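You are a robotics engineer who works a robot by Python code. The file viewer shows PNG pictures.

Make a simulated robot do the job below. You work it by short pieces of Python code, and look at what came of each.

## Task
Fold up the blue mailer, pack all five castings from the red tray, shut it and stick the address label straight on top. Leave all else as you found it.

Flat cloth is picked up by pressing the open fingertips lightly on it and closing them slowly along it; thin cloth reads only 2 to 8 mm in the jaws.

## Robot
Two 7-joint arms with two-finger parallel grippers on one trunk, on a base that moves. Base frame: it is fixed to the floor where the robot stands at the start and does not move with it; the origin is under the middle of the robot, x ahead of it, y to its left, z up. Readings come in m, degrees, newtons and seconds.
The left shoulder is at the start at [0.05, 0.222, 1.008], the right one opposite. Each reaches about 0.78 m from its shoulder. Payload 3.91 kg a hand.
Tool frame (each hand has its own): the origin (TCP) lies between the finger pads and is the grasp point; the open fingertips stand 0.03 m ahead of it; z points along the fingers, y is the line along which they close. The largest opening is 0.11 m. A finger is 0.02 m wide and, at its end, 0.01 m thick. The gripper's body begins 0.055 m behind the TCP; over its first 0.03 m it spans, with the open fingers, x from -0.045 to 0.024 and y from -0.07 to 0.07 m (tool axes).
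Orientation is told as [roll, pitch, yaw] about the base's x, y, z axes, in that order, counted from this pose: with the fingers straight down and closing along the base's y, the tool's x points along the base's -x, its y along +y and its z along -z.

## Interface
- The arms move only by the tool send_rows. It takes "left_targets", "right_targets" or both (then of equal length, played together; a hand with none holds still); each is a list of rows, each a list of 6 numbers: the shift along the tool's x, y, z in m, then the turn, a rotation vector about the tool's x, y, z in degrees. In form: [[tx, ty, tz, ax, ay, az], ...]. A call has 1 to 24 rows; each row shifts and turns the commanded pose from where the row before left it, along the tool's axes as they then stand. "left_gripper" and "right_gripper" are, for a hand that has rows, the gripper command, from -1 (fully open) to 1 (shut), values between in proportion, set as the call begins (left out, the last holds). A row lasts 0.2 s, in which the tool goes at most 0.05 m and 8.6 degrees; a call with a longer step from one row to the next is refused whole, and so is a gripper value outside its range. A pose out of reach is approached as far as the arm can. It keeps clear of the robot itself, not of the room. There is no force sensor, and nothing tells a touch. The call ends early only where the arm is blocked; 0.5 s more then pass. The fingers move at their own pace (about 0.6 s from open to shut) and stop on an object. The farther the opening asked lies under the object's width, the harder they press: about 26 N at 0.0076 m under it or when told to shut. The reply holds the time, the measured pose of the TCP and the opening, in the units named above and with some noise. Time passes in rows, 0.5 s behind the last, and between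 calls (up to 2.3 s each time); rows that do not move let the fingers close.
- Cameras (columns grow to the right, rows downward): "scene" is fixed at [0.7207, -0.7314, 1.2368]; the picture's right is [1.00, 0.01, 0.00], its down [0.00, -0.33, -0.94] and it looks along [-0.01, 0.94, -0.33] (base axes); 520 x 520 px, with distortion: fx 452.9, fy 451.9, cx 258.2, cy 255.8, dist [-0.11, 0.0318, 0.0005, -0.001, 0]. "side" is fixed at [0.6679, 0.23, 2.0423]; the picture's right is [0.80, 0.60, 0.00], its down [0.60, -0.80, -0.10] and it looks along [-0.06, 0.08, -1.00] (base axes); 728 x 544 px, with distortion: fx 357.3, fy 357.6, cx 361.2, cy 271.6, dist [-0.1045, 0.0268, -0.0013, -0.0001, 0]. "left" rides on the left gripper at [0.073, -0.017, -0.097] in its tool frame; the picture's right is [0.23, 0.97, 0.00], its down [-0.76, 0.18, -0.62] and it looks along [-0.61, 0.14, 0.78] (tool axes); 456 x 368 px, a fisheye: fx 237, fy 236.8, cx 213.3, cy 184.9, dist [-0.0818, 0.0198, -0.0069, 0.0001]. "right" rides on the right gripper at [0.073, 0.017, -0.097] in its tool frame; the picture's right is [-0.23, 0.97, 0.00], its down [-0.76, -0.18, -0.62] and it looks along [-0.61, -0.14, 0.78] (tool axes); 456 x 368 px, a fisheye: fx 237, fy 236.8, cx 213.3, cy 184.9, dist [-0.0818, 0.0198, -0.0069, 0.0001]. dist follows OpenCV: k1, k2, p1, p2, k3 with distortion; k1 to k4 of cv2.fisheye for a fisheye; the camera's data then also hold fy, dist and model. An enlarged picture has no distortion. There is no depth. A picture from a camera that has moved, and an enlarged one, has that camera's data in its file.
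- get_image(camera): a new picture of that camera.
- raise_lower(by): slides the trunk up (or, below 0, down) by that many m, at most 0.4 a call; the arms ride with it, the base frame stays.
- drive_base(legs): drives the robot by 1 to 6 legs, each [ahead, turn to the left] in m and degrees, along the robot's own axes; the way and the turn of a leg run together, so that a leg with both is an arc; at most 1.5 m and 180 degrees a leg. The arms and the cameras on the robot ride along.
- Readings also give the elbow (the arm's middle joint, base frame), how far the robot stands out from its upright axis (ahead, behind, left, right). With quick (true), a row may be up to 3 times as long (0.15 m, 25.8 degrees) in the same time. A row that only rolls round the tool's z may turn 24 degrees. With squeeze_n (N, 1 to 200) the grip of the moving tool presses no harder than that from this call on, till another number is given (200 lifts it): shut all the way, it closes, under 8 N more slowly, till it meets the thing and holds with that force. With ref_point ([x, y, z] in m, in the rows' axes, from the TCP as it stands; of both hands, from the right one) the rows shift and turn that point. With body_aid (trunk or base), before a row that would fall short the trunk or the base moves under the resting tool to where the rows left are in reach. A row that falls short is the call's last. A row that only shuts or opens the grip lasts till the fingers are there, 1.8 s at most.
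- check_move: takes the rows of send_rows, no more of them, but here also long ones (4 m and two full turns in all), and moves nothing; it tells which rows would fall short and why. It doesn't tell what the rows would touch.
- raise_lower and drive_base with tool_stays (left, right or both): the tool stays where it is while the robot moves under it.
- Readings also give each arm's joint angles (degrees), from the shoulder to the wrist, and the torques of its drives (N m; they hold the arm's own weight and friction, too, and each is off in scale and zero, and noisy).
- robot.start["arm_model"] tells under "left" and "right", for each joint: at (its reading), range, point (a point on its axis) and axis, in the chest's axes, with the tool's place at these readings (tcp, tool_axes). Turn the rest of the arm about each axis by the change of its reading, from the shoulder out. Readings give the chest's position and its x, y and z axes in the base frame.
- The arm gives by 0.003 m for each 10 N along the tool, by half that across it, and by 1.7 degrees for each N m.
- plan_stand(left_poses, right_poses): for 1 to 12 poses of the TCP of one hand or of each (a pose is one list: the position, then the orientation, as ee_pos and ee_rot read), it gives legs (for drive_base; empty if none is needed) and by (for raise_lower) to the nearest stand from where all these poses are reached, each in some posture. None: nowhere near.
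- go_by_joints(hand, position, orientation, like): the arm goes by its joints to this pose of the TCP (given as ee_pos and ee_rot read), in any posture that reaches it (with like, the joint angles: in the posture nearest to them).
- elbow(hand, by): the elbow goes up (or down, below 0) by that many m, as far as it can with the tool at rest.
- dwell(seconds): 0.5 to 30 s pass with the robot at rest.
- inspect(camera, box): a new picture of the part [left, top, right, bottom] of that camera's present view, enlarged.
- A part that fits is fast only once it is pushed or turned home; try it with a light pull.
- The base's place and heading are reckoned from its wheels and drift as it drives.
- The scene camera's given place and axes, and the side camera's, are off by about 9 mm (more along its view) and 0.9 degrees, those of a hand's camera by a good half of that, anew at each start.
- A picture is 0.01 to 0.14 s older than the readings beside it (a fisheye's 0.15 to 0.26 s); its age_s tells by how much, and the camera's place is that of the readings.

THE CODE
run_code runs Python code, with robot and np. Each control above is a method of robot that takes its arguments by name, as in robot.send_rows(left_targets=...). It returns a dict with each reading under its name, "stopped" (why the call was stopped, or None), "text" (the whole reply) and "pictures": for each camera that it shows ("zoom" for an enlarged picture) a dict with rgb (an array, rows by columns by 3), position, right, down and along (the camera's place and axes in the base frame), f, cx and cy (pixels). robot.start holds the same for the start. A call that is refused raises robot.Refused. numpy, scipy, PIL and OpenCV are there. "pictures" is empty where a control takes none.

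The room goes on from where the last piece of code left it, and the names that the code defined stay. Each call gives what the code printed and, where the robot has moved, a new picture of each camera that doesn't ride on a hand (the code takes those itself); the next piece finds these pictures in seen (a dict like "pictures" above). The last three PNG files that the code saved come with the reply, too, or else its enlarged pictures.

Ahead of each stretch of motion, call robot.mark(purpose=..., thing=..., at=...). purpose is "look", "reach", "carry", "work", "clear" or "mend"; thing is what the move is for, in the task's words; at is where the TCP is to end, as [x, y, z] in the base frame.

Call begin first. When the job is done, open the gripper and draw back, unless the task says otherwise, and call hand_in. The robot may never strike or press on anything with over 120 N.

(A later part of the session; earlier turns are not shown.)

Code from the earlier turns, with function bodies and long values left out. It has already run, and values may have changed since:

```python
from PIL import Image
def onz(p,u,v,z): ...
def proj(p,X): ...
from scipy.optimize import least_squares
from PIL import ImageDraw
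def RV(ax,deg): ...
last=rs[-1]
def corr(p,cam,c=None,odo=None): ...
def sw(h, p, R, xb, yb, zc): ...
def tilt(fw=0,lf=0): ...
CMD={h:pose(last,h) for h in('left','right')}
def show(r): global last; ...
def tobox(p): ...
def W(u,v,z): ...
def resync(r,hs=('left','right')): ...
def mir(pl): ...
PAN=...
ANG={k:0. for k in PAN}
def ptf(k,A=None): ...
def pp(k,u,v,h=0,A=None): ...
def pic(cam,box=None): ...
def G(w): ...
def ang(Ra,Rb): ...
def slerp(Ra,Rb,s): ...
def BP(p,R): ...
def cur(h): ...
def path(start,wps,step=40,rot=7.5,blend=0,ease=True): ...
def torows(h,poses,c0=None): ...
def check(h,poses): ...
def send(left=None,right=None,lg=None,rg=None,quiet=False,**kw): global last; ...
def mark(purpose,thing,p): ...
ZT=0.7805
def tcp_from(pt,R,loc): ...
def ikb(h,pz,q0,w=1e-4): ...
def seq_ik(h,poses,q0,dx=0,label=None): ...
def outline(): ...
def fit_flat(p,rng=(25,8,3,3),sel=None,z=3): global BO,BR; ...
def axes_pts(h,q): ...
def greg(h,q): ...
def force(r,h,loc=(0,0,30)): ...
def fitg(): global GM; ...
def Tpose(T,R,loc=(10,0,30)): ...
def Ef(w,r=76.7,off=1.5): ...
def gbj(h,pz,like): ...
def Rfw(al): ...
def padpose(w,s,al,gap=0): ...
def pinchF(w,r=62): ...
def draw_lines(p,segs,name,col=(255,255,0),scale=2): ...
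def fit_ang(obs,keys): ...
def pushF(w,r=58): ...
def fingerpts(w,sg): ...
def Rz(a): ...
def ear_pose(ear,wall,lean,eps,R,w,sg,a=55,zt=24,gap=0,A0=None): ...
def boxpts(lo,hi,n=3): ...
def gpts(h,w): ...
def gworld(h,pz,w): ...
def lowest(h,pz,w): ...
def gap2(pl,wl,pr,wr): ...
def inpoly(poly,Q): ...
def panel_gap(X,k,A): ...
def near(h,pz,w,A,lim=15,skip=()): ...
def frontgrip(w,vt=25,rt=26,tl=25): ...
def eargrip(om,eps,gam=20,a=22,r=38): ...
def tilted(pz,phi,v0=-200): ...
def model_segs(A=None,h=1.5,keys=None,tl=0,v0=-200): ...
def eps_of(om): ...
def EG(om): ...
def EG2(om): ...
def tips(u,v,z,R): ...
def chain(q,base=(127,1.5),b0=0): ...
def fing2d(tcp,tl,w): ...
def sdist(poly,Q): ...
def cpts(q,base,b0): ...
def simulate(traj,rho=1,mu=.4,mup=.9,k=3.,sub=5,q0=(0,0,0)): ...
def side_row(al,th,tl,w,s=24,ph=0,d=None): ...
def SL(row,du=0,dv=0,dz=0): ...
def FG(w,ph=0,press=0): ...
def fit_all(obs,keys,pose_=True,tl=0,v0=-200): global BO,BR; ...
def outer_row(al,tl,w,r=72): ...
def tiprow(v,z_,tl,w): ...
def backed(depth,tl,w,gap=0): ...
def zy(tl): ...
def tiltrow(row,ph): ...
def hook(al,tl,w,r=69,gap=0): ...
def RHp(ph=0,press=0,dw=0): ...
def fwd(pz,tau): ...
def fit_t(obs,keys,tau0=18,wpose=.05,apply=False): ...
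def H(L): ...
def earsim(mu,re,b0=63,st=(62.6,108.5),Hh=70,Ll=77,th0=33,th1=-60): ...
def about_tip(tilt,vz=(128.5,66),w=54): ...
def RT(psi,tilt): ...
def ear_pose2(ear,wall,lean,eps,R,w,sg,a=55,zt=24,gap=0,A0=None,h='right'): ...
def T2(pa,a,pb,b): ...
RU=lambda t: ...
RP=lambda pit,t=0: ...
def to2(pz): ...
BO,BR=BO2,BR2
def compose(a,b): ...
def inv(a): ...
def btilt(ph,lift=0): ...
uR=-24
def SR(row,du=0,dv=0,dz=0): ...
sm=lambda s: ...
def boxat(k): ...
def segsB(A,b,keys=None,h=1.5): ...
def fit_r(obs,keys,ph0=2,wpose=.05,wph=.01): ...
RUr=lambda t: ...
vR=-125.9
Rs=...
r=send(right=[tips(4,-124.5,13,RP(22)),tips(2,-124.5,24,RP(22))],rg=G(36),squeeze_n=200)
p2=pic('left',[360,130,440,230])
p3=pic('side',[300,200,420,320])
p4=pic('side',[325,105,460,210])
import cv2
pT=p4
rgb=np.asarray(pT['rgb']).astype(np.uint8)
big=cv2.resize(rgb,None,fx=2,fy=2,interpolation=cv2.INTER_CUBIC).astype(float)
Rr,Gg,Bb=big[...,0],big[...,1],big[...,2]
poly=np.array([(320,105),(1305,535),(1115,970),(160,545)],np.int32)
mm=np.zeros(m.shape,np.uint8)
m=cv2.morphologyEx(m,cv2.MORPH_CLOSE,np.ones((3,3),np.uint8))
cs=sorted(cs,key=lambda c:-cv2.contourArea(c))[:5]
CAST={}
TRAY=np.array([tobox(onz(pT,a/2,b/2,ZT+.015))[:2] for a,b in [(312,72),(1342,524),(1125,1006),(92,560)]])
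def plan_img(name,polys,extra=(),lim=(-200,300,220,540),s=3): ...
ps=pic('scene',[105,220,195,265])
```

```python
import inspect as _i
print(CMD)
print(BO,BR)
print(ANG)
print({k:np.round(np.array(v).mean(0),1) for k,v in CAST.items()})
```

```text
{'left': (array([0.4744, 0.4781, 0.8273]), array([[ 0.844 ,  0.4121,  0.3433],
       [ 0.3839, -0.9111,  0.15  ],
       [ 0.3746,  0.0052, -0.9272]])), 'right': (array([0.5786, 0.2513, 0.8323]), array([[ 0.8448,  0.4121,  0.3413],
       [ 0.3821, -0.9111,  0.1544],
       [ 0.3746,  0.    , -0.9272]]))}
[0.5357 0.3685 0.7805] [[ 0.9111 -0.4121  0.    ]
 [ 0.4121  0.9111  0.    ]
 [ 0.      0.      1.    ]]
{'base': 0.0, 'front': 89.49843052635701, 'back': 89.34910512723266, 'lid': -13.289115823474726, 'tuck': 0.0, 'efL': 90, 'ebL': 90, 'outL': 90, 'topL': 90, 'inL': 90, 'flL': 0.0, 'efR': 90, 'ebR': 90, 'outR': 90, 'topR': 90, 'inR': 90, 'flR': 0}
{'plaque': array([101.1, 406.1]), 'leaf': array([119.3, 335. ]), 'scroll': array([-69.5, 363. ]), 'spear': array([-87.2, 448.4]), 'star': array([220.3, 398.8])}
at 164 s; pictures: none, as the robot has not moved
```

```python
from PIL import Image
ps=pic('side');pc=pic('scene')
Image.fromarray(ps['rgb']).resize((1456,1088)).save('a.png')
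Image.fromarray(pc['rgb']).resize((1040,1040)).save('b.png')
pt=pic('side',[325,105,460,210]);print(pt['rgb'].shape)
Image.fromarray(pt['rgb']).save('c.png')
for k,v in CAST.items(): print(k,np.round(np.array(v)).astype(int).tolist())
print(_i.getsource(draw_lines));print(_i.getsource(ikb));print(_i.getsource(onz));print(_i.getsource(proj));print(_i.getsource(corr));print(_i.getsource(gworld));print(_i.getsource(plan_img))
print(last['text'])
```

```text
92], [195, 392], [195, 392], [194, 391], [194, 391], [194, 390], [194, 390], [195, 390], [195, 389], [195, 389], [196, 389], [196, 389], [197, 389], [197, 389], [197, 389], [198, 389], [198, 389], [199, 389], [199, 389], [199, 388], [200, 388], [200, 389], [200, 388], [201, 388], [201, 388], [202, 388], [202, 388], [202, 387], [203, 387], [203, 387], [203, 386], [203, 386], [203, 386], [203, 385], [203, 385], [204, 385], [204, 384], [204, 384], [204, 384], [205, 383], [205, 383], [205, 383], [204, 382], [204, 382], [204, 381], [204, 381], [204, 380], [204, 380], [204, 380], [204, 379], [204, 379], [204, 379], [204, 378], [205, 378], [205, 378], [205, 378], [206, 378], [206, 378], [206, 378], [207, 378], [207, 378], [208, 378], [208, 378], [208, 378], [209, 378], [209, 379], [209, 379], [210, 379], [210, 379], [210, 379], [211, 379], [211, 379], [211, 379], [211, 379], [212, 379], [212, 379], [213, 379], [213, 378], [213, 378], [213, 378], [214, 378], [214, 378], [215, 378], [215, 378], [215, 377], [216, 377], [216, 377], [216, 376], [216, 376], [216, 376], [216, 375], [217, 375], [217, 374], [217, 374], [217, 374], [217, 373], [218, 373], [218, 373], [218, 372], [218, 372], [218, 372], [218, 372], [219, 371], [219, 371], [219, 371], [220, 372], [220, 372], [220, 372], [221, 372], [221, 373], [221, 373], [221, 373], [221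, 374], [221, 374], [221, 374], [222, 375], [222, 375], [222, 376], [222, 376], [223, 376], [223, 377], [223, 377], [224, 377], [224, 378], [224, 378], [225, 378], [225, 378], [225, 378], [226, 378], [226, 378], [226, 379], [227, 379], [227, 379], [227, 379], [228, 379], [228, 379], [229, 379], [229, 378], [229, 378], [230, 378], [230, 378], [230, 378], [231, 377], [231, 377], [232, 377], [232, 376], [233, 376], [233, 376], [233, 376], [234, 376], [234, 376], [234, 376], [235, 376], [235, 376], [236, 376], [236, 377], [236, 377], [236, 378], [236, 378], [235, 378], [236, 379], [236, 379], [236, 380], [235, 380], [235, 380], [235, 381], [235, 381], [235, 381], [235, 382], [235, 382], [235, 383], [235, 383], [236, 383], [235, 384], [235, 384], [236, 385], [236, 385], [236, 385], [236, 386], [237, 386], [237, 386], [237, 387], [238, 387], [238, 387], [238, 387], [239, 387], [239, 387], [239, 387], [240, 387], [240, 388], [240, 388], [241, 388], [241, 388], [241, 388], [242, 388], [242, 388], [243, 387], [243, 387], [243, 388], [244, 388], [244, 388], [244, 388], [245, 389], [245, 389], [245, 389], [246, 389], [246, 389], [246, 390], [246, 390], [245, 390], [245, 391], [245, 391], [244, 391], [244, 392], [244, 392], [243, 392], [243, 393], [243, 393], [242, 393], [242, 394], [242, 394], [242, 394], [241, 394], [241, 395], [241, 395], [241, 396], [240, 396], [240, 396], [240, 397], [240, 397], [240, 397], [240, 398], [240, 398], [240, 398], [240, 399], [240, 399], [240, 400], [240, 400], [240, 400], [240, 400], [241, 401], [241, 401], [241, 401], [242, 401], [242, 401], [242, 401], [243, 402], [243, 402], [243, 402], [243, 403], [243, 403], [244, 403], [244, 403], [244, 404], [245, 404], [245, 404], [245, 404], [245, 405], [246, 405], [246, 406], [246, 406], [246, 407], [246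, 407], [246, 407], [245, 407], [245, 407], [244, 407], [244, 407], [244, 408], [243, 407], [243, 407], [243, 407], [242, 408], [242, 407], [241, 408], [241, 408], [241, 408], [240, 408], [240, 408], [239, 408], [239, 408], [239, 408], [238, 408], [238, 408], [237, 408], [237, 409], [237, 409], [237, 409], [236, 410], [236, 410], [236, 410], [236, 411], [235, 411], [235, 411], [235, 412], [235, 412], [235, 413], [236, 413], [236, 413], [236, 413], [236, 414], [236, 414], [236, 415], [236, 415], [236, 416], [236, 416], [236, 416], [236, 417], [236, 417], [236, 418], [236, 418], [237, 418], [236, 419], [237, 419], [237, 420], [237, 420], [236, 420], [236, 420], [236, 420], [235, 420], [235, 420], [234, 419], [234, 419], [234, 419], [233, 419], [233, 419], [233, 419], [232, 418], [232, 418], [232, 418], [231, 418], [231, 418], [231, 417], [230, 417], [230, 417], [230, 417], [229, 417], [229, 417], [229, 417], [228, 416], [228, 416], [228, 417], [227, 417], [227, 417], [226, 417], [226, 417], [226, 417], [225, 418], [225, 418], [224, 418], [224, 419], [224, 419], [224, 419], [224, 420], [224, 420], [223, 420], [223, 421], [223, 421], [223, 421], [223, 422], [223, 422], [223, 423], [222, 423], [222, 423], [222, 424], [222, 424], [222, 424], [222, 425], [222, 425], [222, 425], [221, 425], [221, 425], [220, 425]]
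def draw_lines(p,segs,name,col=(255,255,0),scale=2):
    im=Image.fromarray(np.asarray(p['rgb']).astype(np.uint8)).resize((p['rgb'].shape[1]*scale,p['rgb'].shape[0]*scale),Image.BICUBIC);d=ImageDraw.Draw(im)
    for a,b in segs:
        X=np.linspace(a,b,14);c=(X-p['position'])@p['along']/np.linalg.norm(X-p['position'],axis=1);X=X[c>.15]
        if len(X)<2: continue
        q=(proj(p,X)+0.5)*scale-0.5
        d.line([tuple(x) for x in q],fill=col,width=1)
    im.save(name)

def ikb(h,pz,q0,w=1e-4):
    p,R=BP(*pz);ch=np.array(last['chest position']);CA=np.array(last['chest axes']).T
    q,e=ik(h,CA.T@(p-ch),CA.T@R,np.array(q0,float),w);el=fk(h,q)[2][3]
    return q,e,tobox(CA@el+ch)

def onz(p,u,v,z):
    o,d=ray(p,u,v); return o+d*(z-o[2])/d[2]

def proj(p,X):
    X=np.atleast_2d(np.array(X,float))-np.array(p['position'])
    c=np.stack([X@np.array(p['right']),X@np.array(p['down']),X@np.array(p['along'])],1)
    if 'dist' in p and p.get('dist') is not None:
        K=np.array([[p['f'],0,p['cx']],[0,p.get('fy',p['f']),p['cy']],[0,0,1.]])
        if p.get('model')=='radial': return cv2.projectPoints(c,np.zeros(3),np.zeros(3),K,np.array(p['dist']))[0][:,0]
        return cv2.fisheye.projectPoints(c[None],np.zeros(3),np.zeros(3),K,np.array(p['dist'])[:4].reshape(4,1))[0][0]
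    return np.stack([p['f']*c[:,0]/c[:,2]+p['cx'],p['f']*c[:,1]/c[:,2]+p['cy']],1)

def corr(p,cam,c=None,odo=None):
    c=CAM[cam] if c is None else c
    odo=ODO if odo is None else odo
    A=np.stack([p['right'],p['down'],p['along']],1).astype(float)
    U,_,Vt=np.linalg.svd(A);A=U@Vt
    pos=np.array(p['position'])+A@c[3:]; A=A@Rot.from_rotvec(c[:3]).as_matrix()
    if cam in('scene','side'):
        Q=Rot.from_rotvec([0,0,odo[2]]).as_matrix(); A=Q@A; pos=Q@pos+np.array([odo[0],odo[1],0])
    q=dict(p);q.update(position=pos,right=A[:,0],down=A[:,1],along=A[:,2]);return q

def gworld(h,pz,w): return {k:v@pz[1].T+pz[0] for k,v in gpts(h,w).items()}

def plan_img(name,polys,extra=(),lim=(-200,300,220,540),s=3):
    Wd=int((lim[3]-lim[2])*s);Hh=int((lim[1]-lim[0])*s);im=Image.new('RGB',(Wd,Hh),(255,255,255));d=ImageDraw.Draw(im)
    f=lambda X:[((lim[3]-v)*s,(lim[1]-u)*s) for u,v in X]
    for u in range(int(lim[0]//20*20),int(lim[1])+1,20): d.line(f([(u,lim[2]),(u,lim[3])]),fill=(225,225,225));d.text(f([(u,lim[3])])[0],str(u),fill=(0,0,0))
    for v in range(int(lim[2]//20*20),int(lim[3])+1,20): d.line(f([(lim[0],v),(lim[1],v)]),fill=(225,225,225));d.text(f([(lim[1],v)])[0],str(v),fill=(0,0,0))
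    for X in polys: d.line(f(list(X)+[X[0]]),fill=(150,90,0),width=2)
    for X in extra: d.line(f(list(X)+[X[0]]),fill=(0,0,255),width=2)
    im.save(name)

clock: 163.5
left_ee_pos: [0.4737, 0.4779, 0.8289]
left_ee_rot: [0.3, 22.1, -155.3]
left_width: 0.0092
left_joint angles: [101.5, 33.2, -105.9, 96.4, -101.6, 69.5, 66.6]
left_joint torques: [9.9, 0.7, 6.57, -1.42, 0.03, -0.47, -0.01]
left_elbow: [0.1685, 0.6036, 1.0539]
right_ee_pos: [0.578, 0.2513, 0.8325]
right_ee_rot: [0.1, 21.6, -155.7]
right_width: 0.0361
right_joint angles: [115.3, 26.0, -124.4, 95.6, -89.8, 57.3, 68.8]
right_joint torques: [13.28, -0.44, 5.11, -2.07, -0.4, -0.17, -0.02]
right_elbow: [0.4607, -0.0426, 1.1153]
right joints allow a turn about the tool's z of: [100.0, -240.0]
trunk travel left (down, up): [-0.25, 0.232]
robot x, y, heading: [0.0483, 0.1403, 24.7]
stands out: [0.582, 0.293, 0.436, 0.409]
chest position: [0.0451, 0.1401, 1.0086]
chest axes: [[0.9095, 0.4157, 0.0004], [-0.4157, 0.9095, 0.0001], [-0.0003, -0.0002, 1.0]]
at 164 s; pictures: a.png, b.png, c.png
```

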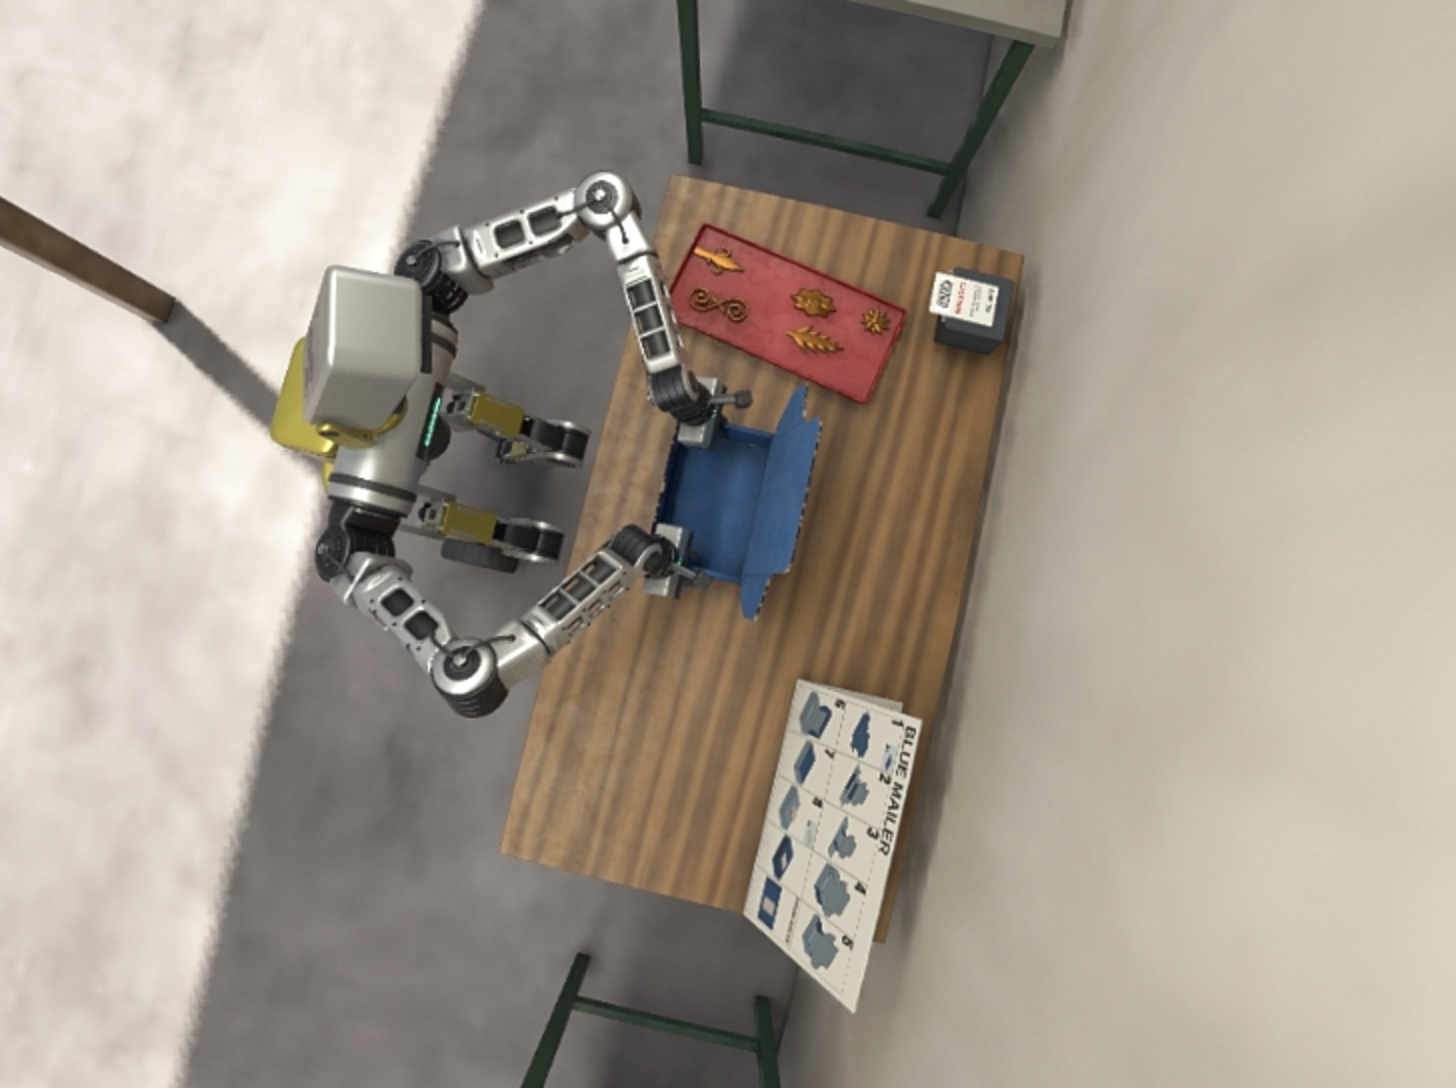

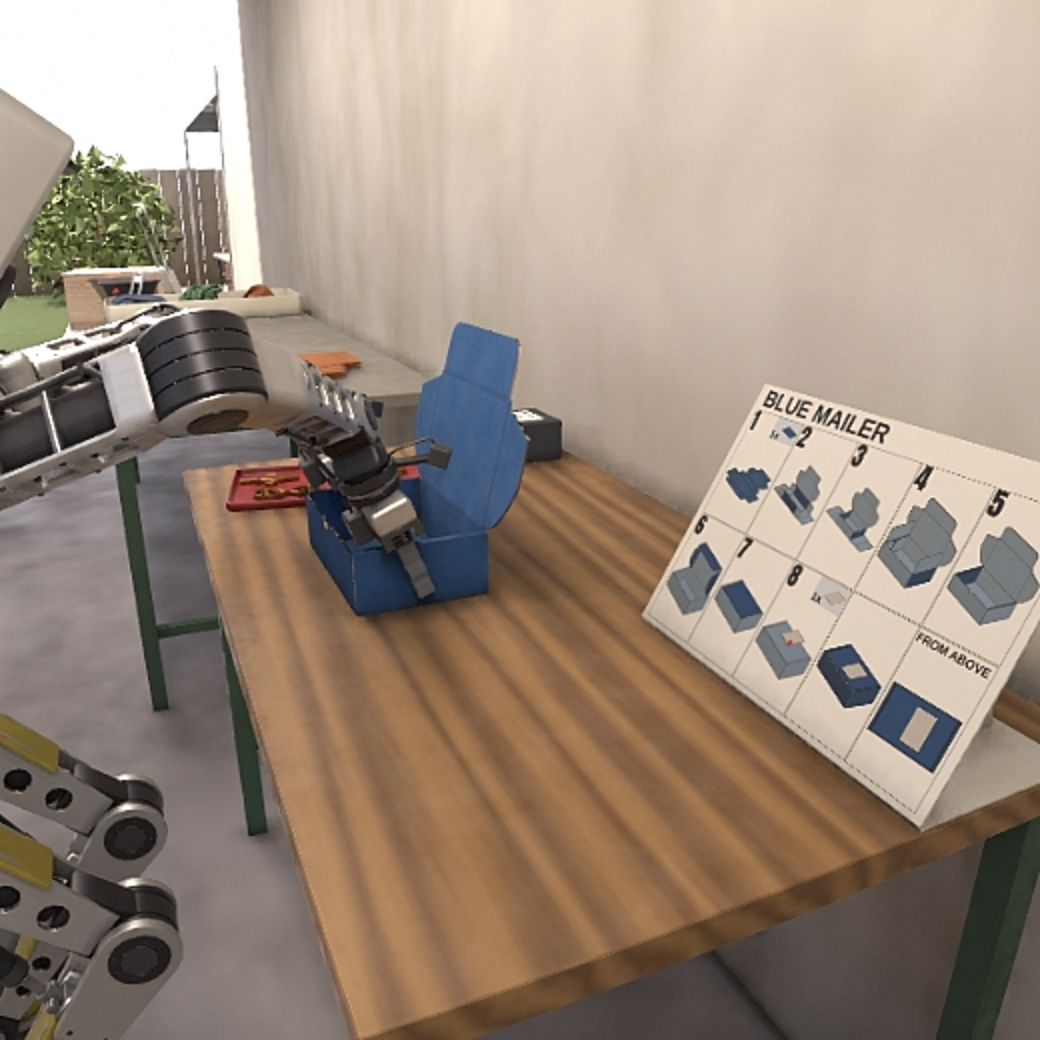

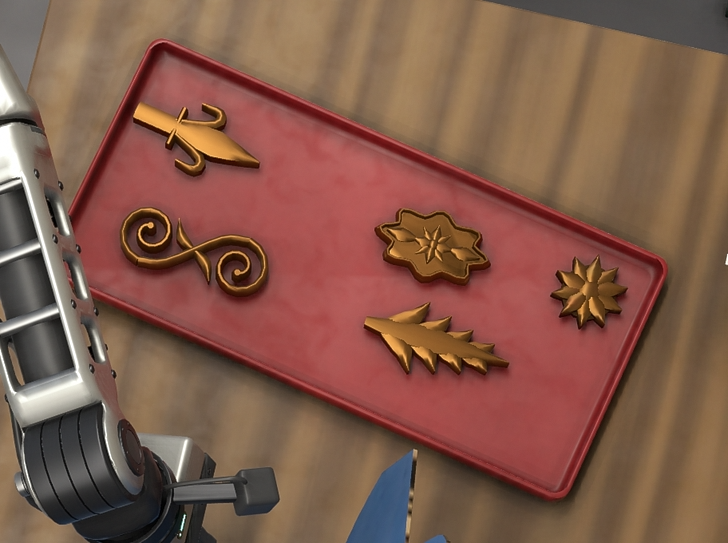

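```python
am=robot.start['arm_model']
for h in('left','right'):
    print(h,[j['range'] for j in (am[h]['joints'] if isinstance(am[h],dict) and 'joints' in am[h] else [])] or am[h])
print(PAN['lid'],PAN['tuck'],PAN['flL'],PAN['flR'])
plan_img('a.png',[np.array(v)[::3] for v in CAST.values()],extra=[np.array(TRAY)[:,:2]],lim=(-180,280,280,530),s=3.2)
```

```text
left {'at': [120.9, 5.99, 78.12, 106.3, 58.33, 88.6, 64.82], 'range': [[-66.0, 170.0], [-23.0, 147.0], [-147.0, 147.0], [2.0, 144.0], [-164.0, 164.0], [-115.0, 115.0], [-172.0, 172.0]], 'point': [[0.05, 0.1578, 0.0], [0.05, 0.2222, 0.0], [0.1262, 0.2316, 0.0456], [0.3001, 0.2728, 0.1545], [0.2762, 0.3636, 0.1627], [0.1929, 0.5408, 0.158], [0.1929, 0.5408, 0.103]], 'axis': [[0.0, -1.0, 0.0], [-0.5135, 0.0, 0.8581], [-0.8534, -0.1044, -0.5107], [-0.4841, -0.2047, 0.8507], [0.4252, -0.9048, 0.0242], [-0.905, -0.4253, -0.0001], [-0.0001, -0.0002, 1.0]], 'slides': [False, False, False, False, False, False, False], 'tcp': [0.1929, 0.5409, -0.032], 'tool_axes': [[-1.0, 0.0002, -0.0001], [0.0002, 1.0, 0.0002], [0.0001, 0.0002, -1.0]]}
right {'at': [101.12, 18.55, -72.48, 93.78, -77.36, 109.94, -100.9], 'range': [[-66.0, 170.0], [-23.0, 147.0], [-147.0, 147.0], [2.0, 144.0], [-164.0, 164.0], [-115.0, 115.0], [-172.0, 172.0]], 'point': [[0.05, -0.1578, 0.0], [0.05, -0.2222, 0.0], [0.133, -0.2506, 0.0163], [0.3316, -0.2989, 0.0615], [0.3669, -0.2189, 0.0971], [0.4017, -0.0382, 0.1639], [0.4017, -0.0382, 0.1089]], 'axis': [[0.0, -1.0, 0.0], [0.1929, 0.0, -0.9812], [0.9302, -0.3182, 0.1829], [-0.278, -0.2854, 0.9172], [0.1777, 0.9231, 0.3411], [-0.982, 0.1891, -0.0001], [0.0001, 0.0001, -1.0]], 'slides': [False, False, False, False, False, False, False], 'tcp': [0.4017, -0.0382, -0.0261], 'tool_axes': [[-1.0, 0.0, -0.0001], [0.0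, 1.0, 0.0001], [0.0001, 0.0001, -1.0]]}
('back', (159, 0), (0, -1), [(159, 117), (317.5, 117), (317.5, -117), (159, -117)]) ('lid', (317.5, 0), (0, -1), [(317.5, 112), (370, 112), (384, 106), (389.5, 93), (389.5, -93), (384, -106), (370, -112), (317.5, -112)]) ('lid', (0, 116.5), (1, 0), [(161, 116.5), (162, 128), (167, 140), (177, 152), (194, 166), (212, 177), (230, 185.5), (287.5, 185.5), (311, 116.5)]) ('lid', (0, -116.5), (-1, 0), [(161, -116.5), (162, -128), (167, -140), (177, -152), (194, -166), (212, -177), (230, -185.5), (287.5, -185.5), (311, -116.5)])
at 164 s; pictures: a.png
```

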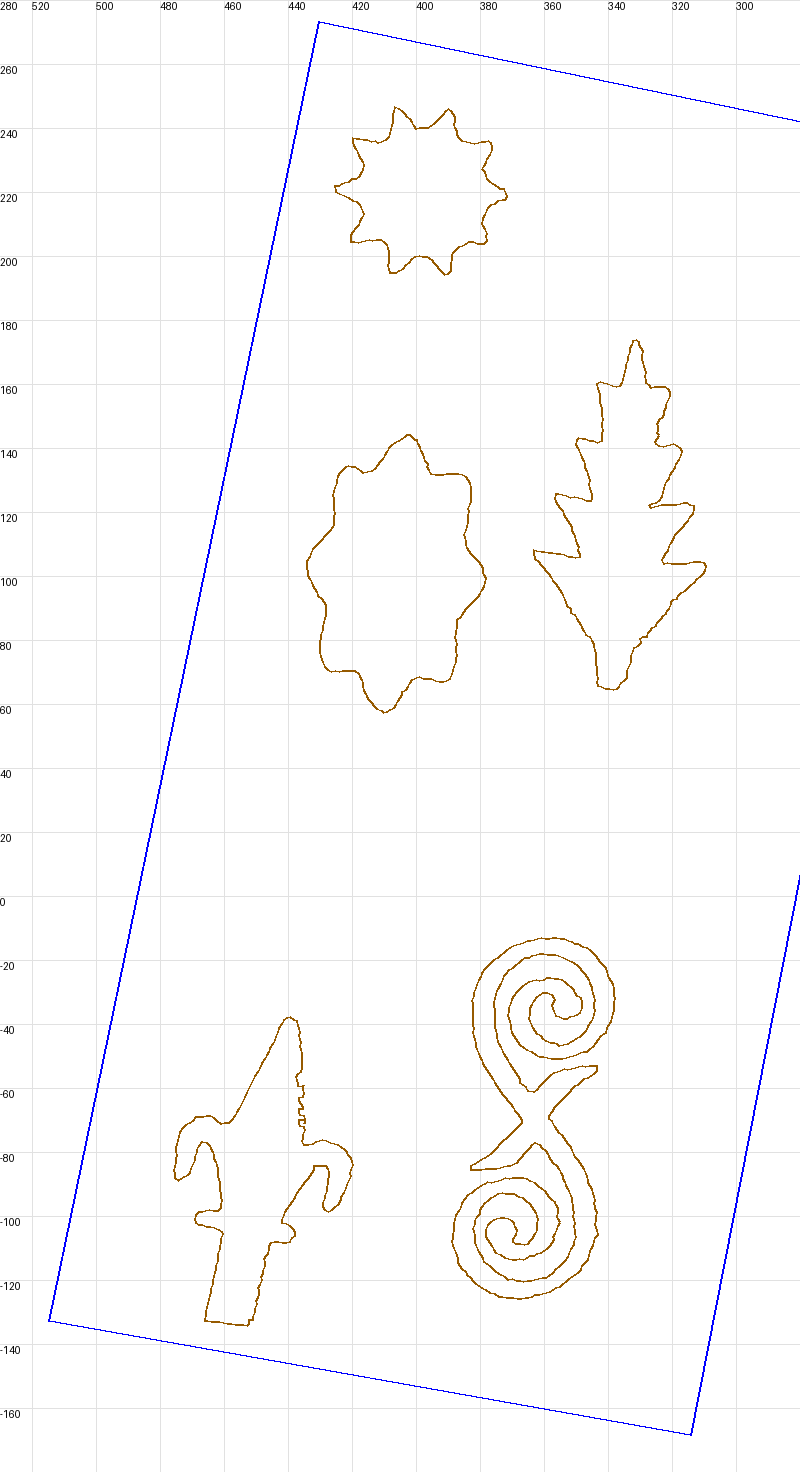

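```python
from scipy import ndimage as ndi
from scipy.optimize import minimize
GR={'spear':(-84.5,448.5,-11.3,56),'scroll':(-69.3,363.2,-4,26),'plaque':(101.3,406.3,-4,56),'leaf':(109.5,336.5,-4,53),'star':(220.3,398.8,-20,50)}
def rot2(a): a=np.radians(a);return np.array([[np.cos(a),-np.sin(a)],[np.sin(a),np.cos(a)]])
LOC={};SDF={}
for k,(u,v,y,w) in GR.items():
    X=(np.array(CAST[k],float)[:,:2]-[u,v])@rot2(y);m=np.zeros((600,600),np.uint8)
    cv2.fillPoly(m,[np.round(X+300).astype(np.int32)],1);m=ndi.binary_closing(m,iterations=4)
    SDF[k]=ndi.distance_transform_edt(~m)-ndi.distance_transform_edt(m)
    c=max(cv2.findContours(m.astype(np.uint8),cv2.RETR_EXTERNAL,cv2.CHAIN_APPROX_NONE)[0],key=len)[:,0]-300.
    LOC[k]=c[::4];print(k,'com',np.round(np.array(ndi.center_of_mass(m))[::-1]-300,1),'ext',c.min(0),c.max(0))
def fing2(w):
    g=np.array([[x,y] for x in(-13,-6,0,5,10) for y in(w/2,w/2+6,w/2+13)]);return np.r_[g,g*[1,-1]]
GP={k:np.concatenate(list(gpts('left',GR[k][3]+6).values())) for k in GR}
def RG(yaw,pit): return RV([0,0,1],yaw)@RP(pit)
def boxclear(X):
    u,v,z=X.T;a=np.radians(13.3)
    lid=np.where(z>70,-((u-81.3)*np.cos(a)-(z-79.2)*np.sin(a))-1.5,79.8-u);lid=np.where(abs(v)<195,lid,99)
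    fr=np.hypot(np.maximum(abs(u+81.3)-1.5,0),np.maximum(z-78,0));sd=np.hypot(np.maximum(abs(abs(v)-124)-4.5,0),np.maximum(z-82.3,0))
    low=z<70
    return min(lid.min(),fr.min(),sd.min(),(u[low]+79.8).min(),(119.5-abs(v[low])).min())
def sd(k,P,x):
    Y=(P-x[:2])@rot2(x[2])+300;return ndi.map_coordinates(SDF[k],[Y[:,1],Y[:,0]],order=1,mode='nearest').min()
PIT={'spear':8,'scroll':8,'plaque':10,'leaf':10,'star':18}
GPP={k:(GP[k]-[0,0,30])@RP(PIT[k]).T for k in GR}
def layout_terms(x,order):
    x=x.reshape(5,3);T=[]
    for i,k in enumerate(order):
        R2=rot2(x[i,2]);P=LOC[k]@R2.T+x[i,:2];F=fing2(GR[k][3])@R2.T+x[i,:2]
        T+= [P[:,0].min()+70, 79-P[:,0].max(), 112-abs(P[:,1]).max()]
        X=GPP[k].copy();X[:,:2]=X[:,:2]@R2.T+x[i,:2];X[:,2]+=6
        T.append(boxclear(X)-2)
        for j in range(i): T+=[sd(order[j],P,x[j]),sd(order[j],F,x[j])+1]
    return np.array(T)
def cost(x,order):
    T=layout_terms(x,order);return (np.maximum(5-T,0)**2).sum()+2e-4*(x.reshape(5,3)[:,2]**2).sum()
import time,itertools
rng=np.random.default_rng(0);t0=time.time();res=[]
while time.time()-t0<50:
    order=list(rng.permutation(['spear','plaque','leaf','star']))+['scroll']
    x0=np.c_[rng.uniform(-35,15,5),rng.permutation(np.linspace(-75,75,5)),rng.uniform(-40,40,5)].ravel()
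    s=minimize(cost,x0,args=(order,),method='L-BFGS-B',options=dict(maxiter=40,eps=0.3))
    res.append((s.fun,order,s.x))
res.sort(key=lambda r:r[0]);print(len(res))
for f,o,x in res[:5]: print(round(f,1),[str(a) for a in o],np.round(x.reshape(5,3)).tolist(),round(layout_terms(x,o).min(),1))
def show_layout(o,x,name='a.png'):
    x=x.reshape(5,3);polys=[LOC[k]@rot2(x[i,2]).T+x[i,:2] for i,k in enumerate(o)];ex=[np.array([(-79.8,-119.5),(-79.8,119.5),(79.8,119.5),(79.8,-119.5)])]
    for i,k in enumerate(o):
        w=GR[k][3]/2
        for s in(1,-1): ex.append(np.array([(-10,s*w),(10,s*w),(10,s*(w+13)),(-10,s*(w+13))])@rot2(x[i,2]).T+x[i,:2])
    plan_img(name,polys,extra=ex,lim=(-100,100,-140,140),s=3)
show_layout(res[0][1],res[0][2])
```

```text
spear com [-2.9 -0.2] ext [-51. -28.] [47. 27.]
scroll com [ 0.1 -0.1] ext [-57. -23.] [56. 23.]
plaque com [-0.6  0.1] ext [-44. -28.] [43. 28.]
leaf com [ 6.6 -1. ] ext [-45. -28.] [64. 27.]
star com [-0.1 -0.7] ext [-27. -26.] [27. 26.]
13
240.3 ['leaf', 'spear', 'plaque', 'star', 'scroll'] [[-18.0, 32.0, 12.0], [-34.0, -30.0, -50.0], [17.0, -72.0, 24.0], [20.0, -10.0, -41.0], [0.0, 83.0, 1.0]] -3.4
407.2 ['plaque', 'spear', 'leaf', 'star', 'scroll'] [[-29.0, 72.0, -18.0], [14.0, -59.0, 33.0], [-29.0, -76.0, -26.0], [19.0, 35.0, -43.0], [-9.0, -8.0, -3.0]] -6.5
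475.6 ['plaque', 'star', 'spear', 'leaf', 'scroll'] [[9.0, -34.0, 6.0], [-40.0, -84.0, -23.0], [-8.0, 29.0, -21.0], [-3.0, 33.0, 16.0], [-10.0, 83.0, -1.0]] -6.7
479.4 ['star', 'spear', 'leaf', 'plaque', 'scroll'] [[19.0, 32.0, -46.0], [27.0, -76.0, 37.0], [-33.0, -2.0, -51.0], [-37.0, -61.0, 38.0], [-2.0, 80.0, 4.0]] -8.2
493.9 ['star', 'leaf', 'plaque', 'spear', 'scroll'] [[-32.0, -1.0, 36.0], [-5.0, -78.0, -24.0], [22.0, -31.0, 33.0], [19.0, 44.0, 29.0], [-18.0, 74.0, 28.0]] -3.6
at 164 s; pictures: a.png
```

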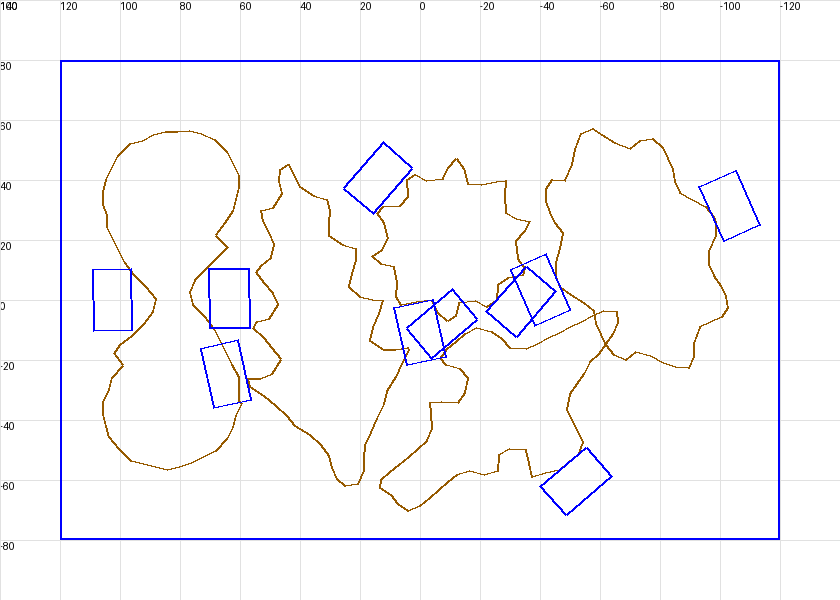

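```python
def hull(X):
    from scipy.spatial import ConvexHull
    return X[ConvexHull(X).vertices]
GP={}
for k in GR:
    g=gpts('left',GR[k][3]+6);w=GR[k][3]/2+3
    f=np.array([[x,s*(w+t),z] for x in(-10,10) for s in(1,-1) for t,z in((10,30),(15,0),(15,-42),(17,-45))])
    b=np.array([[x,y,z] for x in(-24,0,24) for y in np.linspace(-55,55,7) for z in(-55,)]+[[x,y,z] for x in(-45,-35) for y in(-20,0,20) for z in(-58,-70)])
    GP[k]=np.r_[f,b,hull(g['cam'])]-[0,0,30]
LOCs={k:v[::2] for k,v in LOC.items()}
PMIN={'spear':0,'scroll':0,'plaque':0,'leaf':0,'star':15}
def terms(x,order):
    x=x.reshape(5,4);T=[]
    for i,k in enumerate(order):
        R2=rot2(x[i,2]);P=LOCs[k]@R2.T+x[i,:2];F=fing2(GR[k][3])@R2.T+x[i,:2]
        T+= [P[:,0].min()+72, 80-P[:,0].max(), 114-abs(P[:,1]).max()]
        a=np.radians(x[i,3]);c,s=np.cos(a),np.sin(a);g=GP[k]
        X=np.c_[np.c_[g[:,0]*c+g[:,2]*s,-g[:,1]]@R2.T+x[i,:2],g[:,0]*s-g[:,2]*c+4+10*s]
        T.append(boxclear(X)-1)
        for j in range(i): T+=[sd(order[j],P,x[j]),sd(order[j],F,x[j])+1]
    return np.array(T)
def resid(x,order):
    X=x.reshape(5,4);return np.r_[np.maximum(5-terms(x,order),0),0.012*X[:,2],0.03*X[:,3]]
t0=time.time();res=[]
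while time.time()-t0<100:
    order=[str(a) for a in rng.permutation(['spear','plaque','leaf'])]+['scroll'];order.insert(rng.integers(0,5),'star')
    cols=rng.permutation([-76,-25,25,78]);it=iter(cols)
    x0=np.array([[rng.choice([-40,35]),rng.uniform(-75,75),rng.uniform(-90,20),17] if k=='star' else [rng.uniform(-25,15),next(it),rng.uniform(-20,20),8] for k in order]).ravel()
    lo=np.array([[-60,-100,-100,PMIN[k]] for k in order]).ravel();hi=np.array([[60,100,45,22] for k in order]).ravel()
    s=least_squares(resid,x0,args=(order,),bounds=(lo,hi),max_nfev=25,jac=lambda x,o:(lambda f0:np.array([(resid(x+0.7*e,o)-f0)/0.7 for e in np.eye(20)]).T)(resid(x,o)))
    res.append((2*s.cost,order,s.x))
res.sort(key=lambda r:r[0]);print(len(res))
for f,o,x in res[:6]: print(round(f,1),o,np.round(x.reshape(5,4)).tolist(),round(terms(x,o).min(),1))
for i,n in enumerate('abc'): show_layout(res[i][1],res[i][2].reshape(5,4)[:,:3].ravel(),n+'.png')
```

```text
128
82.3 ['plaque', 'leaf', 'spear', 'scroll', 'star'] [[-30.0, -75.0, -38.0, 13.0], [14.0, -32.0, 8.0, 12.0], [-23.0, 73.0, 35.0, 10.0], [-11.0, 19.0, 7.0, 3.0], [38.0, 75.0, -60.0, 21.0]] -1.0
117.3 ['leaf', 'spear', 'plaque', 'scroll', 'star'] [[-27.0, 70.0, 23.0, 3.0], [12.0, 22.0, -11.0, 14.0], [26.0, -39.0, -26.0, 20.0], [-10.0, -82.0, -8.0, 5.0], [-37.0, -23.0, -47.0, 15.0]] -1.4
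128.3 ['star', 'leaf', 'plaque', 'spear', 'scroll'] [[25.0, -71.0, -52.0, 19.0], [8.0, 26.0, 1.0, 10.0], [-30.0, 72.0, -28.0, 10.0], [-27.0, -74.0, -38.0, 9.0], [-10.0, -20.0, -7.0, 9.0]] -1.7
128.7 ['leaf', 'spear', 'star', 'plaque', 'scroll'] [[3.0, -71.0, 25.0, 8.0], [-23.0, -25.0, -20.0, 2.0], [24.0, 21.0, -1.0, 17.0], [12.0, 22.0, -5.0, 19.0], [-10.0, 79.0, -3.0, 9.0]] -2.1
153.8 ['plaque', 'spear', 'leaf', 'star', 'scroll'] [[7.0, 73.0, -3.0, 16.0], [-19.0, -39.0, -14.0, 4.0], [17.0, 5.0, 15.0, 13.0], [-44.0, 18.0, -20.0, 16.0], [7.0, -85.0, 9.0, 9.0]] -1.0
155.2 ['leaf', 'plaque', 'star', 'spear', 'scroll'] [[13.0, 75.0, 3.0, 14.0], [-26.0, -35.0, 5.0, 1.0], [-34.0, 37.0, -93.0, 21.0], [17.0, 14.0, 17.0, 12.0], [6.0, -82.0, 8.0, 9.0]] -1.7
at 164 s; pictures: a.png, b.png, c.png
```

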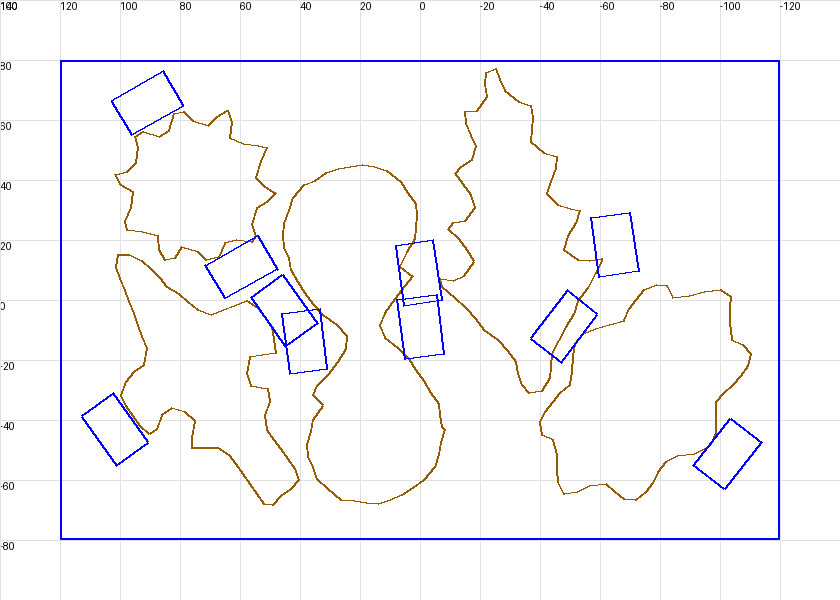

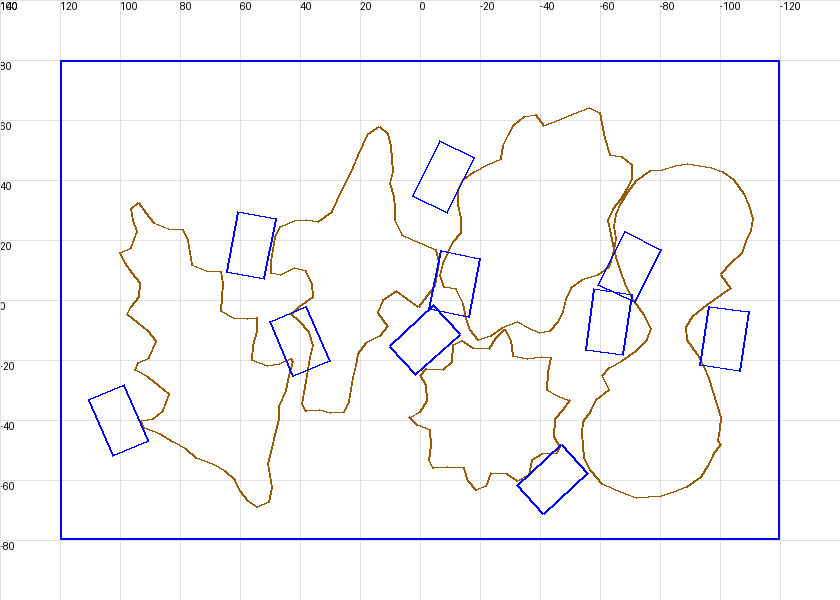

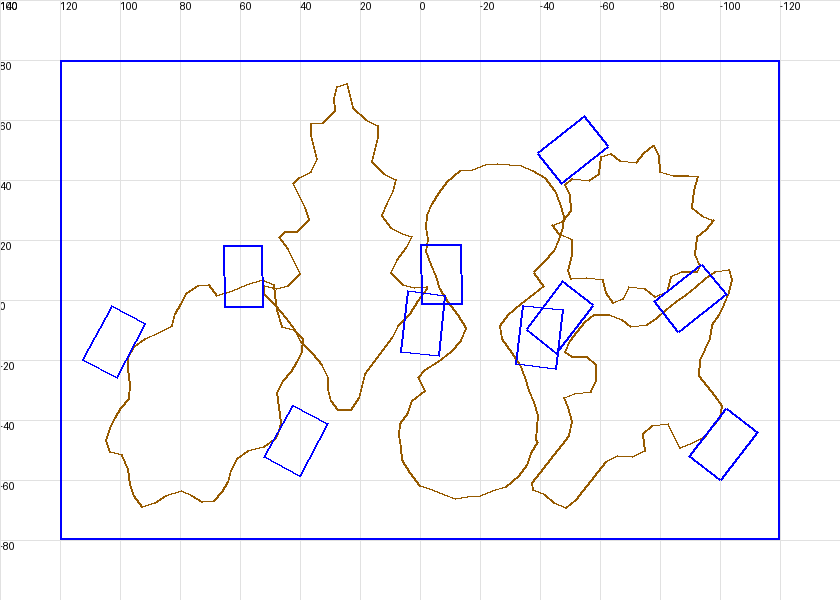

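```python
def sik(h,poses,q0,dx=0,dz=0,label=None,pr=True):
    q=np.array(q0,float);out=[]
    for i,pz in enumerate(poses):
        q,e,el=ikb(h,(np.array(pz[0])-[dx,0,dz],pz[1]),q,.02);out.append(q)
        if pr: print(' ',label[i] if label else i,np.round(q),round(e,1),np.round(el+[dx,0,dz]))
    return out
def AL(lam,fl=0,tk=0,flR=None):
    A=dict(ANG);A['lid']=180-lam-A['back'];A['flL']=fl;A['flR']=fl if flR is None else flR;A['tuck']=tk;return A
def flap_pose(h,lam,fl,x=108,d=42,b=22,back=0):
    s=1 if h=='left' else -1;k='flL' if s>0 else 'flR';R,t=ptf(k,AL(lam,fl));b=np.radians(b)
    z=np.array([-np.cos(b),-s*np.sin(b),0]);xx=np.array([np.sin(b),-s*np.cos(b),0]);Rt=np.stack([xx,np.cross(z,xx),z],1)
    tip=np.array([159+x,s*(116.5+d),0]);return R@(tip-z*(30+back))+t,R@Rt
print(pp('lid',159,0,0,AL(104)),pp('lid',317.5,0,0,AL(0)))
qL=last['left_joint angles'];qR=last['right_joint angles']
st=[(104,0,45),(104,0,0),(97,45,0),(90,93,0),(65,93,0),(40,93,0),(40,93,40)]
for dz in(0,120):
  print('dz',dz)
  for h,q in(('left',qL),('right',qR)):
    s=1 if h=='left' else -1
    P=[(np.array([0,s*200,200.]),RG(-s*45,10))]+[flap_pose(h,l,f,back=bk) for l,f,bk in st]
    print(h);sik(h,P,q,115,dz,['via']+st)
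print('pack')
P=[tips(-84.5,448.5,5,RG(-11,8)),tips(-69,363,5,RG(-4,8)),tips(101,406,5,RG(-4,8)),tips(125,335,5,RG(-4,8)),tips(220,399,5,RG(16,17)),tips(0,230,130,RG(0,8)),tips(-3,-68,5,RG(0,8))]
sik('left',P,qL,115,0);
```

```text
[82.1827  0.     79.195 ] [-76.3173   0.      79.195 ]
dz 0
left
  via [114.  52. -89. 105. -72.  95.  10.] 0.0 [-197.  440.  308.]
  (104, 0, 45) [ 114.   16. -111.   26.  -41.  113.  -70.] 0.2 [-108.  281.  341.]
  (104, 0, 0) [ 114.   23. -111.   45.  -41.  102.  -64.] 0.0 [-117.  316.  335.]
  (97, 45, 0) [ 133.   38. -120.   89.  -52.   73.   -3.] 0.0 [-191.  386.  389.]
  (90, 93, 0) [ 150.   23. -133.  105.  -60.   61.   63.] 0.0 [-225.  322.  462.]
  (65, 93, 0) [ 150.   29. -129.  137. -106.   61.  110.] 0.0 [-234.  350.  453.]
  (40, 93, 0) [ 112.   16. -121.  142. -146.  112.  136.] 37.4 [-105.  285.  329.]
  (40, 93, 40) [ 122.    2. -119.  142. -124.  113.  151.] 56.6 [-120.  210.  379.]
right
  via [ 128.   50. -108.  106.  -65.   85.    8.] 0.0 [-208. -442.  352.]
  (104, 0, 45) [ 113.   17. -102.   29.  -48.  113.  -66.] 0.1 [-105. -295.  336.]
  (104, 0, 0) [ 111.   24. -102.   46.  -47.  103.  -60.] 0.0 [-111. -328.  324.]
  (97, 45, 0) [ 126.   40. -109.   90.  -59.   78.    3.] 0.0 [-174. -402.  363.]
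  (90, 93, 0) [ 138.   29. -117.  105.  -71.   73.   70.] 0.0 [-188. -357.  421.]
  (65, 93, 0) [ 138.   34. -116.  136. -108.   73.  108.] 0.0 [-196. -377.  414.]
  (40, 93, 0) [ 113.   15. -120.  142. -144.  112.  137.] 32.4 [-102. -285.  332.]
  (40, 93, 40) [ 123.    1. -118.  142. -123.  113.  152.] 50.8 [-120. -213.  381.]
dz 120
left
  via [ 105.   56. -101.  113.  -84.   79.   12.] 0.0 [-199.  452.  392.]
  (104, 0, 45) [ 96.  28. -86.  48. -64. 102. -62.] 0.0 [-106.  338.  379.]
  (104, 0, 0) [ 92.  30. -87.  56. -65.  96. -59.] 0.0 [-109.  348.  359.]
  (97, 45, 0) [ 95.  46. -87.  98. -83.  78.   8.] 0.0 [-158.  418.  368.]
  (90, 93, 0) [  97.   38.  -89.  114. -105.   88.   79.] 0.0 [-132.  384.  377.]
  (65, 93, 0) [  88.   41.  -98.  139. -144.   94.  102.] 0.0 [-139.  396.  337.]
  (40, 93, 0) [ 102.    5. -145.  139. -162.  111.  156.] 10.0 [-83. 233. 396.]
  (40, 93, 40) [ 107.   -8. -145.  142. -147.  113.  170.] 19.2 [-91. 164. 416.]
right
  via [ 121.   51. -120.  114.  -77.   68.   12.] 0.0 [-197. -448.  442.]
  (104, 0, 45) [ 102.   27. -100.   49.  -54.   97.  -63.] 0.0 [-106. -346.  401.]
  (104, 0, 0) [  99.   29. -101.   57.  -54.   91.  -60.] 0.0 [-108. -355.  385.]
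  (97, 45, 0) [ 108.   44. -105.   99.  -75.   69.    8.] 0.0 [-158. -421.  415.]
  (90, 93, 0) [ 116.   33. -112.  113.  -95.   72.   83.] 0.0 [-139. -374.  456.]
  (65, 93, 0) [ 107.   33. -116.  138. -138.   85.  117.] 0.0 [-125. -375.  417.]
  (40, 93, 0) [ 102.    3. -145.  138. -162.  111.  157.] 5.2 [ -81. -233.  394.]
  (40, 93, 40) [ 107.   -9. -145.  142. -147.  113.  170.] 13.5 [ -91. -168.  416.]
pack
  0 [ 102.   98. -102.  114.  -92.   83.    5.] 0.0 [-397.  514.  220.]
  1 [ 101.   88. -103.  123.  -95.   82.   31.] 0.0 [-347.  513.  230.]
  2 [  96.   60. -100.   76.  -88.   78.   11.] 0.0 [-212.  465.  242.]
  3 [  95.   51. -100.   76.  -88.   78.   20.] 0.0 [-176.  436.  244.]
  4 [ 92.  38. -99.  43. -89.  70.  22.] 0.0 [-130.  383.  234.]
  5 [112.  56. -94. 110. -80.  94.  55.] 0.0 [-208.  452.  297.]
  6 [ 97.   3. -99.  89. -91.  81.  86.] 0.0 [-81. 214. 261.]
at 164 s; pictures: none, as the robot has not moved
```

```python
def track(h,P,q0,dx,dz):
    q=np.array(q0,float);E=[];Q=[]
    for pz in P:
        q,e,el=ikb(h,(np.array(pz[0])-[dx,0,dz],pz[1]),q,.02);E.append(e);Q.append(q)
    return np.array(E),np.array(Q)
lams=[80,70,60,55,50,46,42,38]
for b in(12,20):
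  for dx in(70,90,115):
    for dz in(0,100,160,220):
        P=[flap_pose('left',104,0,b=b,x=112,back=30),flap_pose('left',104,0,b=b,x=112),flap_pose('left',97,45,b=b,x=112),flap_pose('left',90,93,b=b,x=112)]+[flap_pose('left',l,93,b=b,x=112) for l in lams]
        E,Q=track('left',P,[105,45,-95,80,-70,85,-30],dx,dz)
        print(b,dx,dz,np.round(E).astype(int),np.round(Q[0]).astype(int),np.round(Q[-2]).astype(int))
```

```text
12 70 0 [26 15  0  0  0  0  0  0  0  0  1  7] [ 112    3 -129    8  -35  113  -79] [ 147   15 -142  142 -137   63  143]
12 70 100 [  8   0  65 102 140 176 208   0   0   0   0   0] [100   3 -93   8 -72 110 -80] [ 102   32 -126  138 -162   90  125]
12 70 160 [ 3  0  0  0  0  0  0  0  0  0  4 12] [ 94   3 -96   8 -70 105 -82] [ 106   14 -145  132 -162   86  148]
12 70 220 [ 3  0  0  0  0  0  0  0  0  9 17 25] [ 88   3 -97   8 -70  99 -83] [  96   10 -145  122 -162   88  148]
12 90 0 [13  1  0  0  0  0  0  0  0  5 14 21] [ 115    3 -145   13  -19  113  -79] [ 144   17 -136  142 -130   68  138]
12 90 100 [0 0 0 0 0 0 0 0 0 0 0 0] [101  12 -94  27 -68 108 -70] [ 102   30 -128  142 -162   94  128]
12 90 160 [ 0  0  0  0  0  0  0  0  0  0  4 12] [ 95  16 -95  34 -68 101 -69] [ 105   12 -145  135 -162   91  149]
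12 90 220 [ 0  0  0  0  0  0  0  0  1  9 17 25] [ 90  16 -96  35 -69  95 -70] [  95   10 -145  125 -162   92  149]
12 115 0 [ 0  0  0  0  0  0  0  0 10 21 30 37] [ 116   10 -122   26  -39  113  -72] [ 134   22 -123  142 -123   82  130]
12 115 100 [ 0  0  0  0  0  0  0  1 10 14 15 11] [102  22 -94  46 -65 105 -61] [  95   28 -123  142 -162  103  126]
12 115 160 [ 0  0  0  0  0  0  0  0  0  0  4 11] [ 96  24 -95  50 -67  98 -61] [ 103   11 -145  138 -162   96  152]
12 115 220 [ 0  0  0  0  0  0  0  0  2 10 18 26] [ 90  24 -97  51 -69  92 -62] [  93    8 -145  129 -162   97  151]
20 70 0 [22 12  0  0  0  0  0  0  0  3  9 12] [ 110    6 -116    8  -41  113  -78] [ 137   16 -138  142 -143   80  144]
20 70 100 [6 0 0 0 0 0 0 0 0 0 1 8] [ 99   6 -91   8 -67 109 -81] [ 114   12 -145  138 -162   93  151]
20 70 160 [ 2  0  0  0  0  0  0  0  0  7 15 23] [ 93   7 -92   9 -67 104 -83] [ 102    9 -145  129 -162   97  151]
20 70 220 [ 2  0  0  0  0  0  0  2 13 20 28 36] [ 87   7 -93   9 -67  99 -85] [  92    6 -145  119 -162   97  150]
20 90 0 [ 9  0  0  0  0  0  0  0  8 17 23 25] [ 114    6 -145   13  -13  113  -79] [ 123   23 -124  142 -141   94  132]
20 90 100 [0 0 0 0 0 0 0 0 0 0 0 7] [ 99  17 -91  30 -64 106 -70] [ 112   11 -145  141 -162   98  152]
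20 90 160 [ 0  0  0  0  0  0  0  0  0  7 14 22] [ 93  20 -92  36 -64  99 -70] [ 101    8 -145  132 -162  101  153]
20 90 220 [ 0  0  0  0  0  0  0  3 13 21 28 36] [ 88  20 -93  36 -65  94 -72] [  90    5 -145  122 -162  101  152]
20 115 0 [ 0  0  0  0  0  0  0 11 24 32 38 40] [111  17 -99  31 -52 113 -66] [ 104   24 -106  142 -144  113  121]
20 115 100 [ 0  0  0  0  0  0  1 10 14 14 10  5] [ 99  26 -91  48 -62 102 -61] [ 106   11 -141  142 -162  107  150]
20 115 160 [ 0  0  0  0  0  0  0  0  0  6 14 21] [ 94  28 -92  52 -63  96 -63] [  98    6 -145  136 -162  107  155]
20 115 220 [ 0  0  0  0  0  0  0  4 13 21 29 36] [ 88  28 -94  51 -65  90 -65] [  88    4 -145  125 -162  107  153]
at 164 s; pictures: none, as the robot has not moved
```

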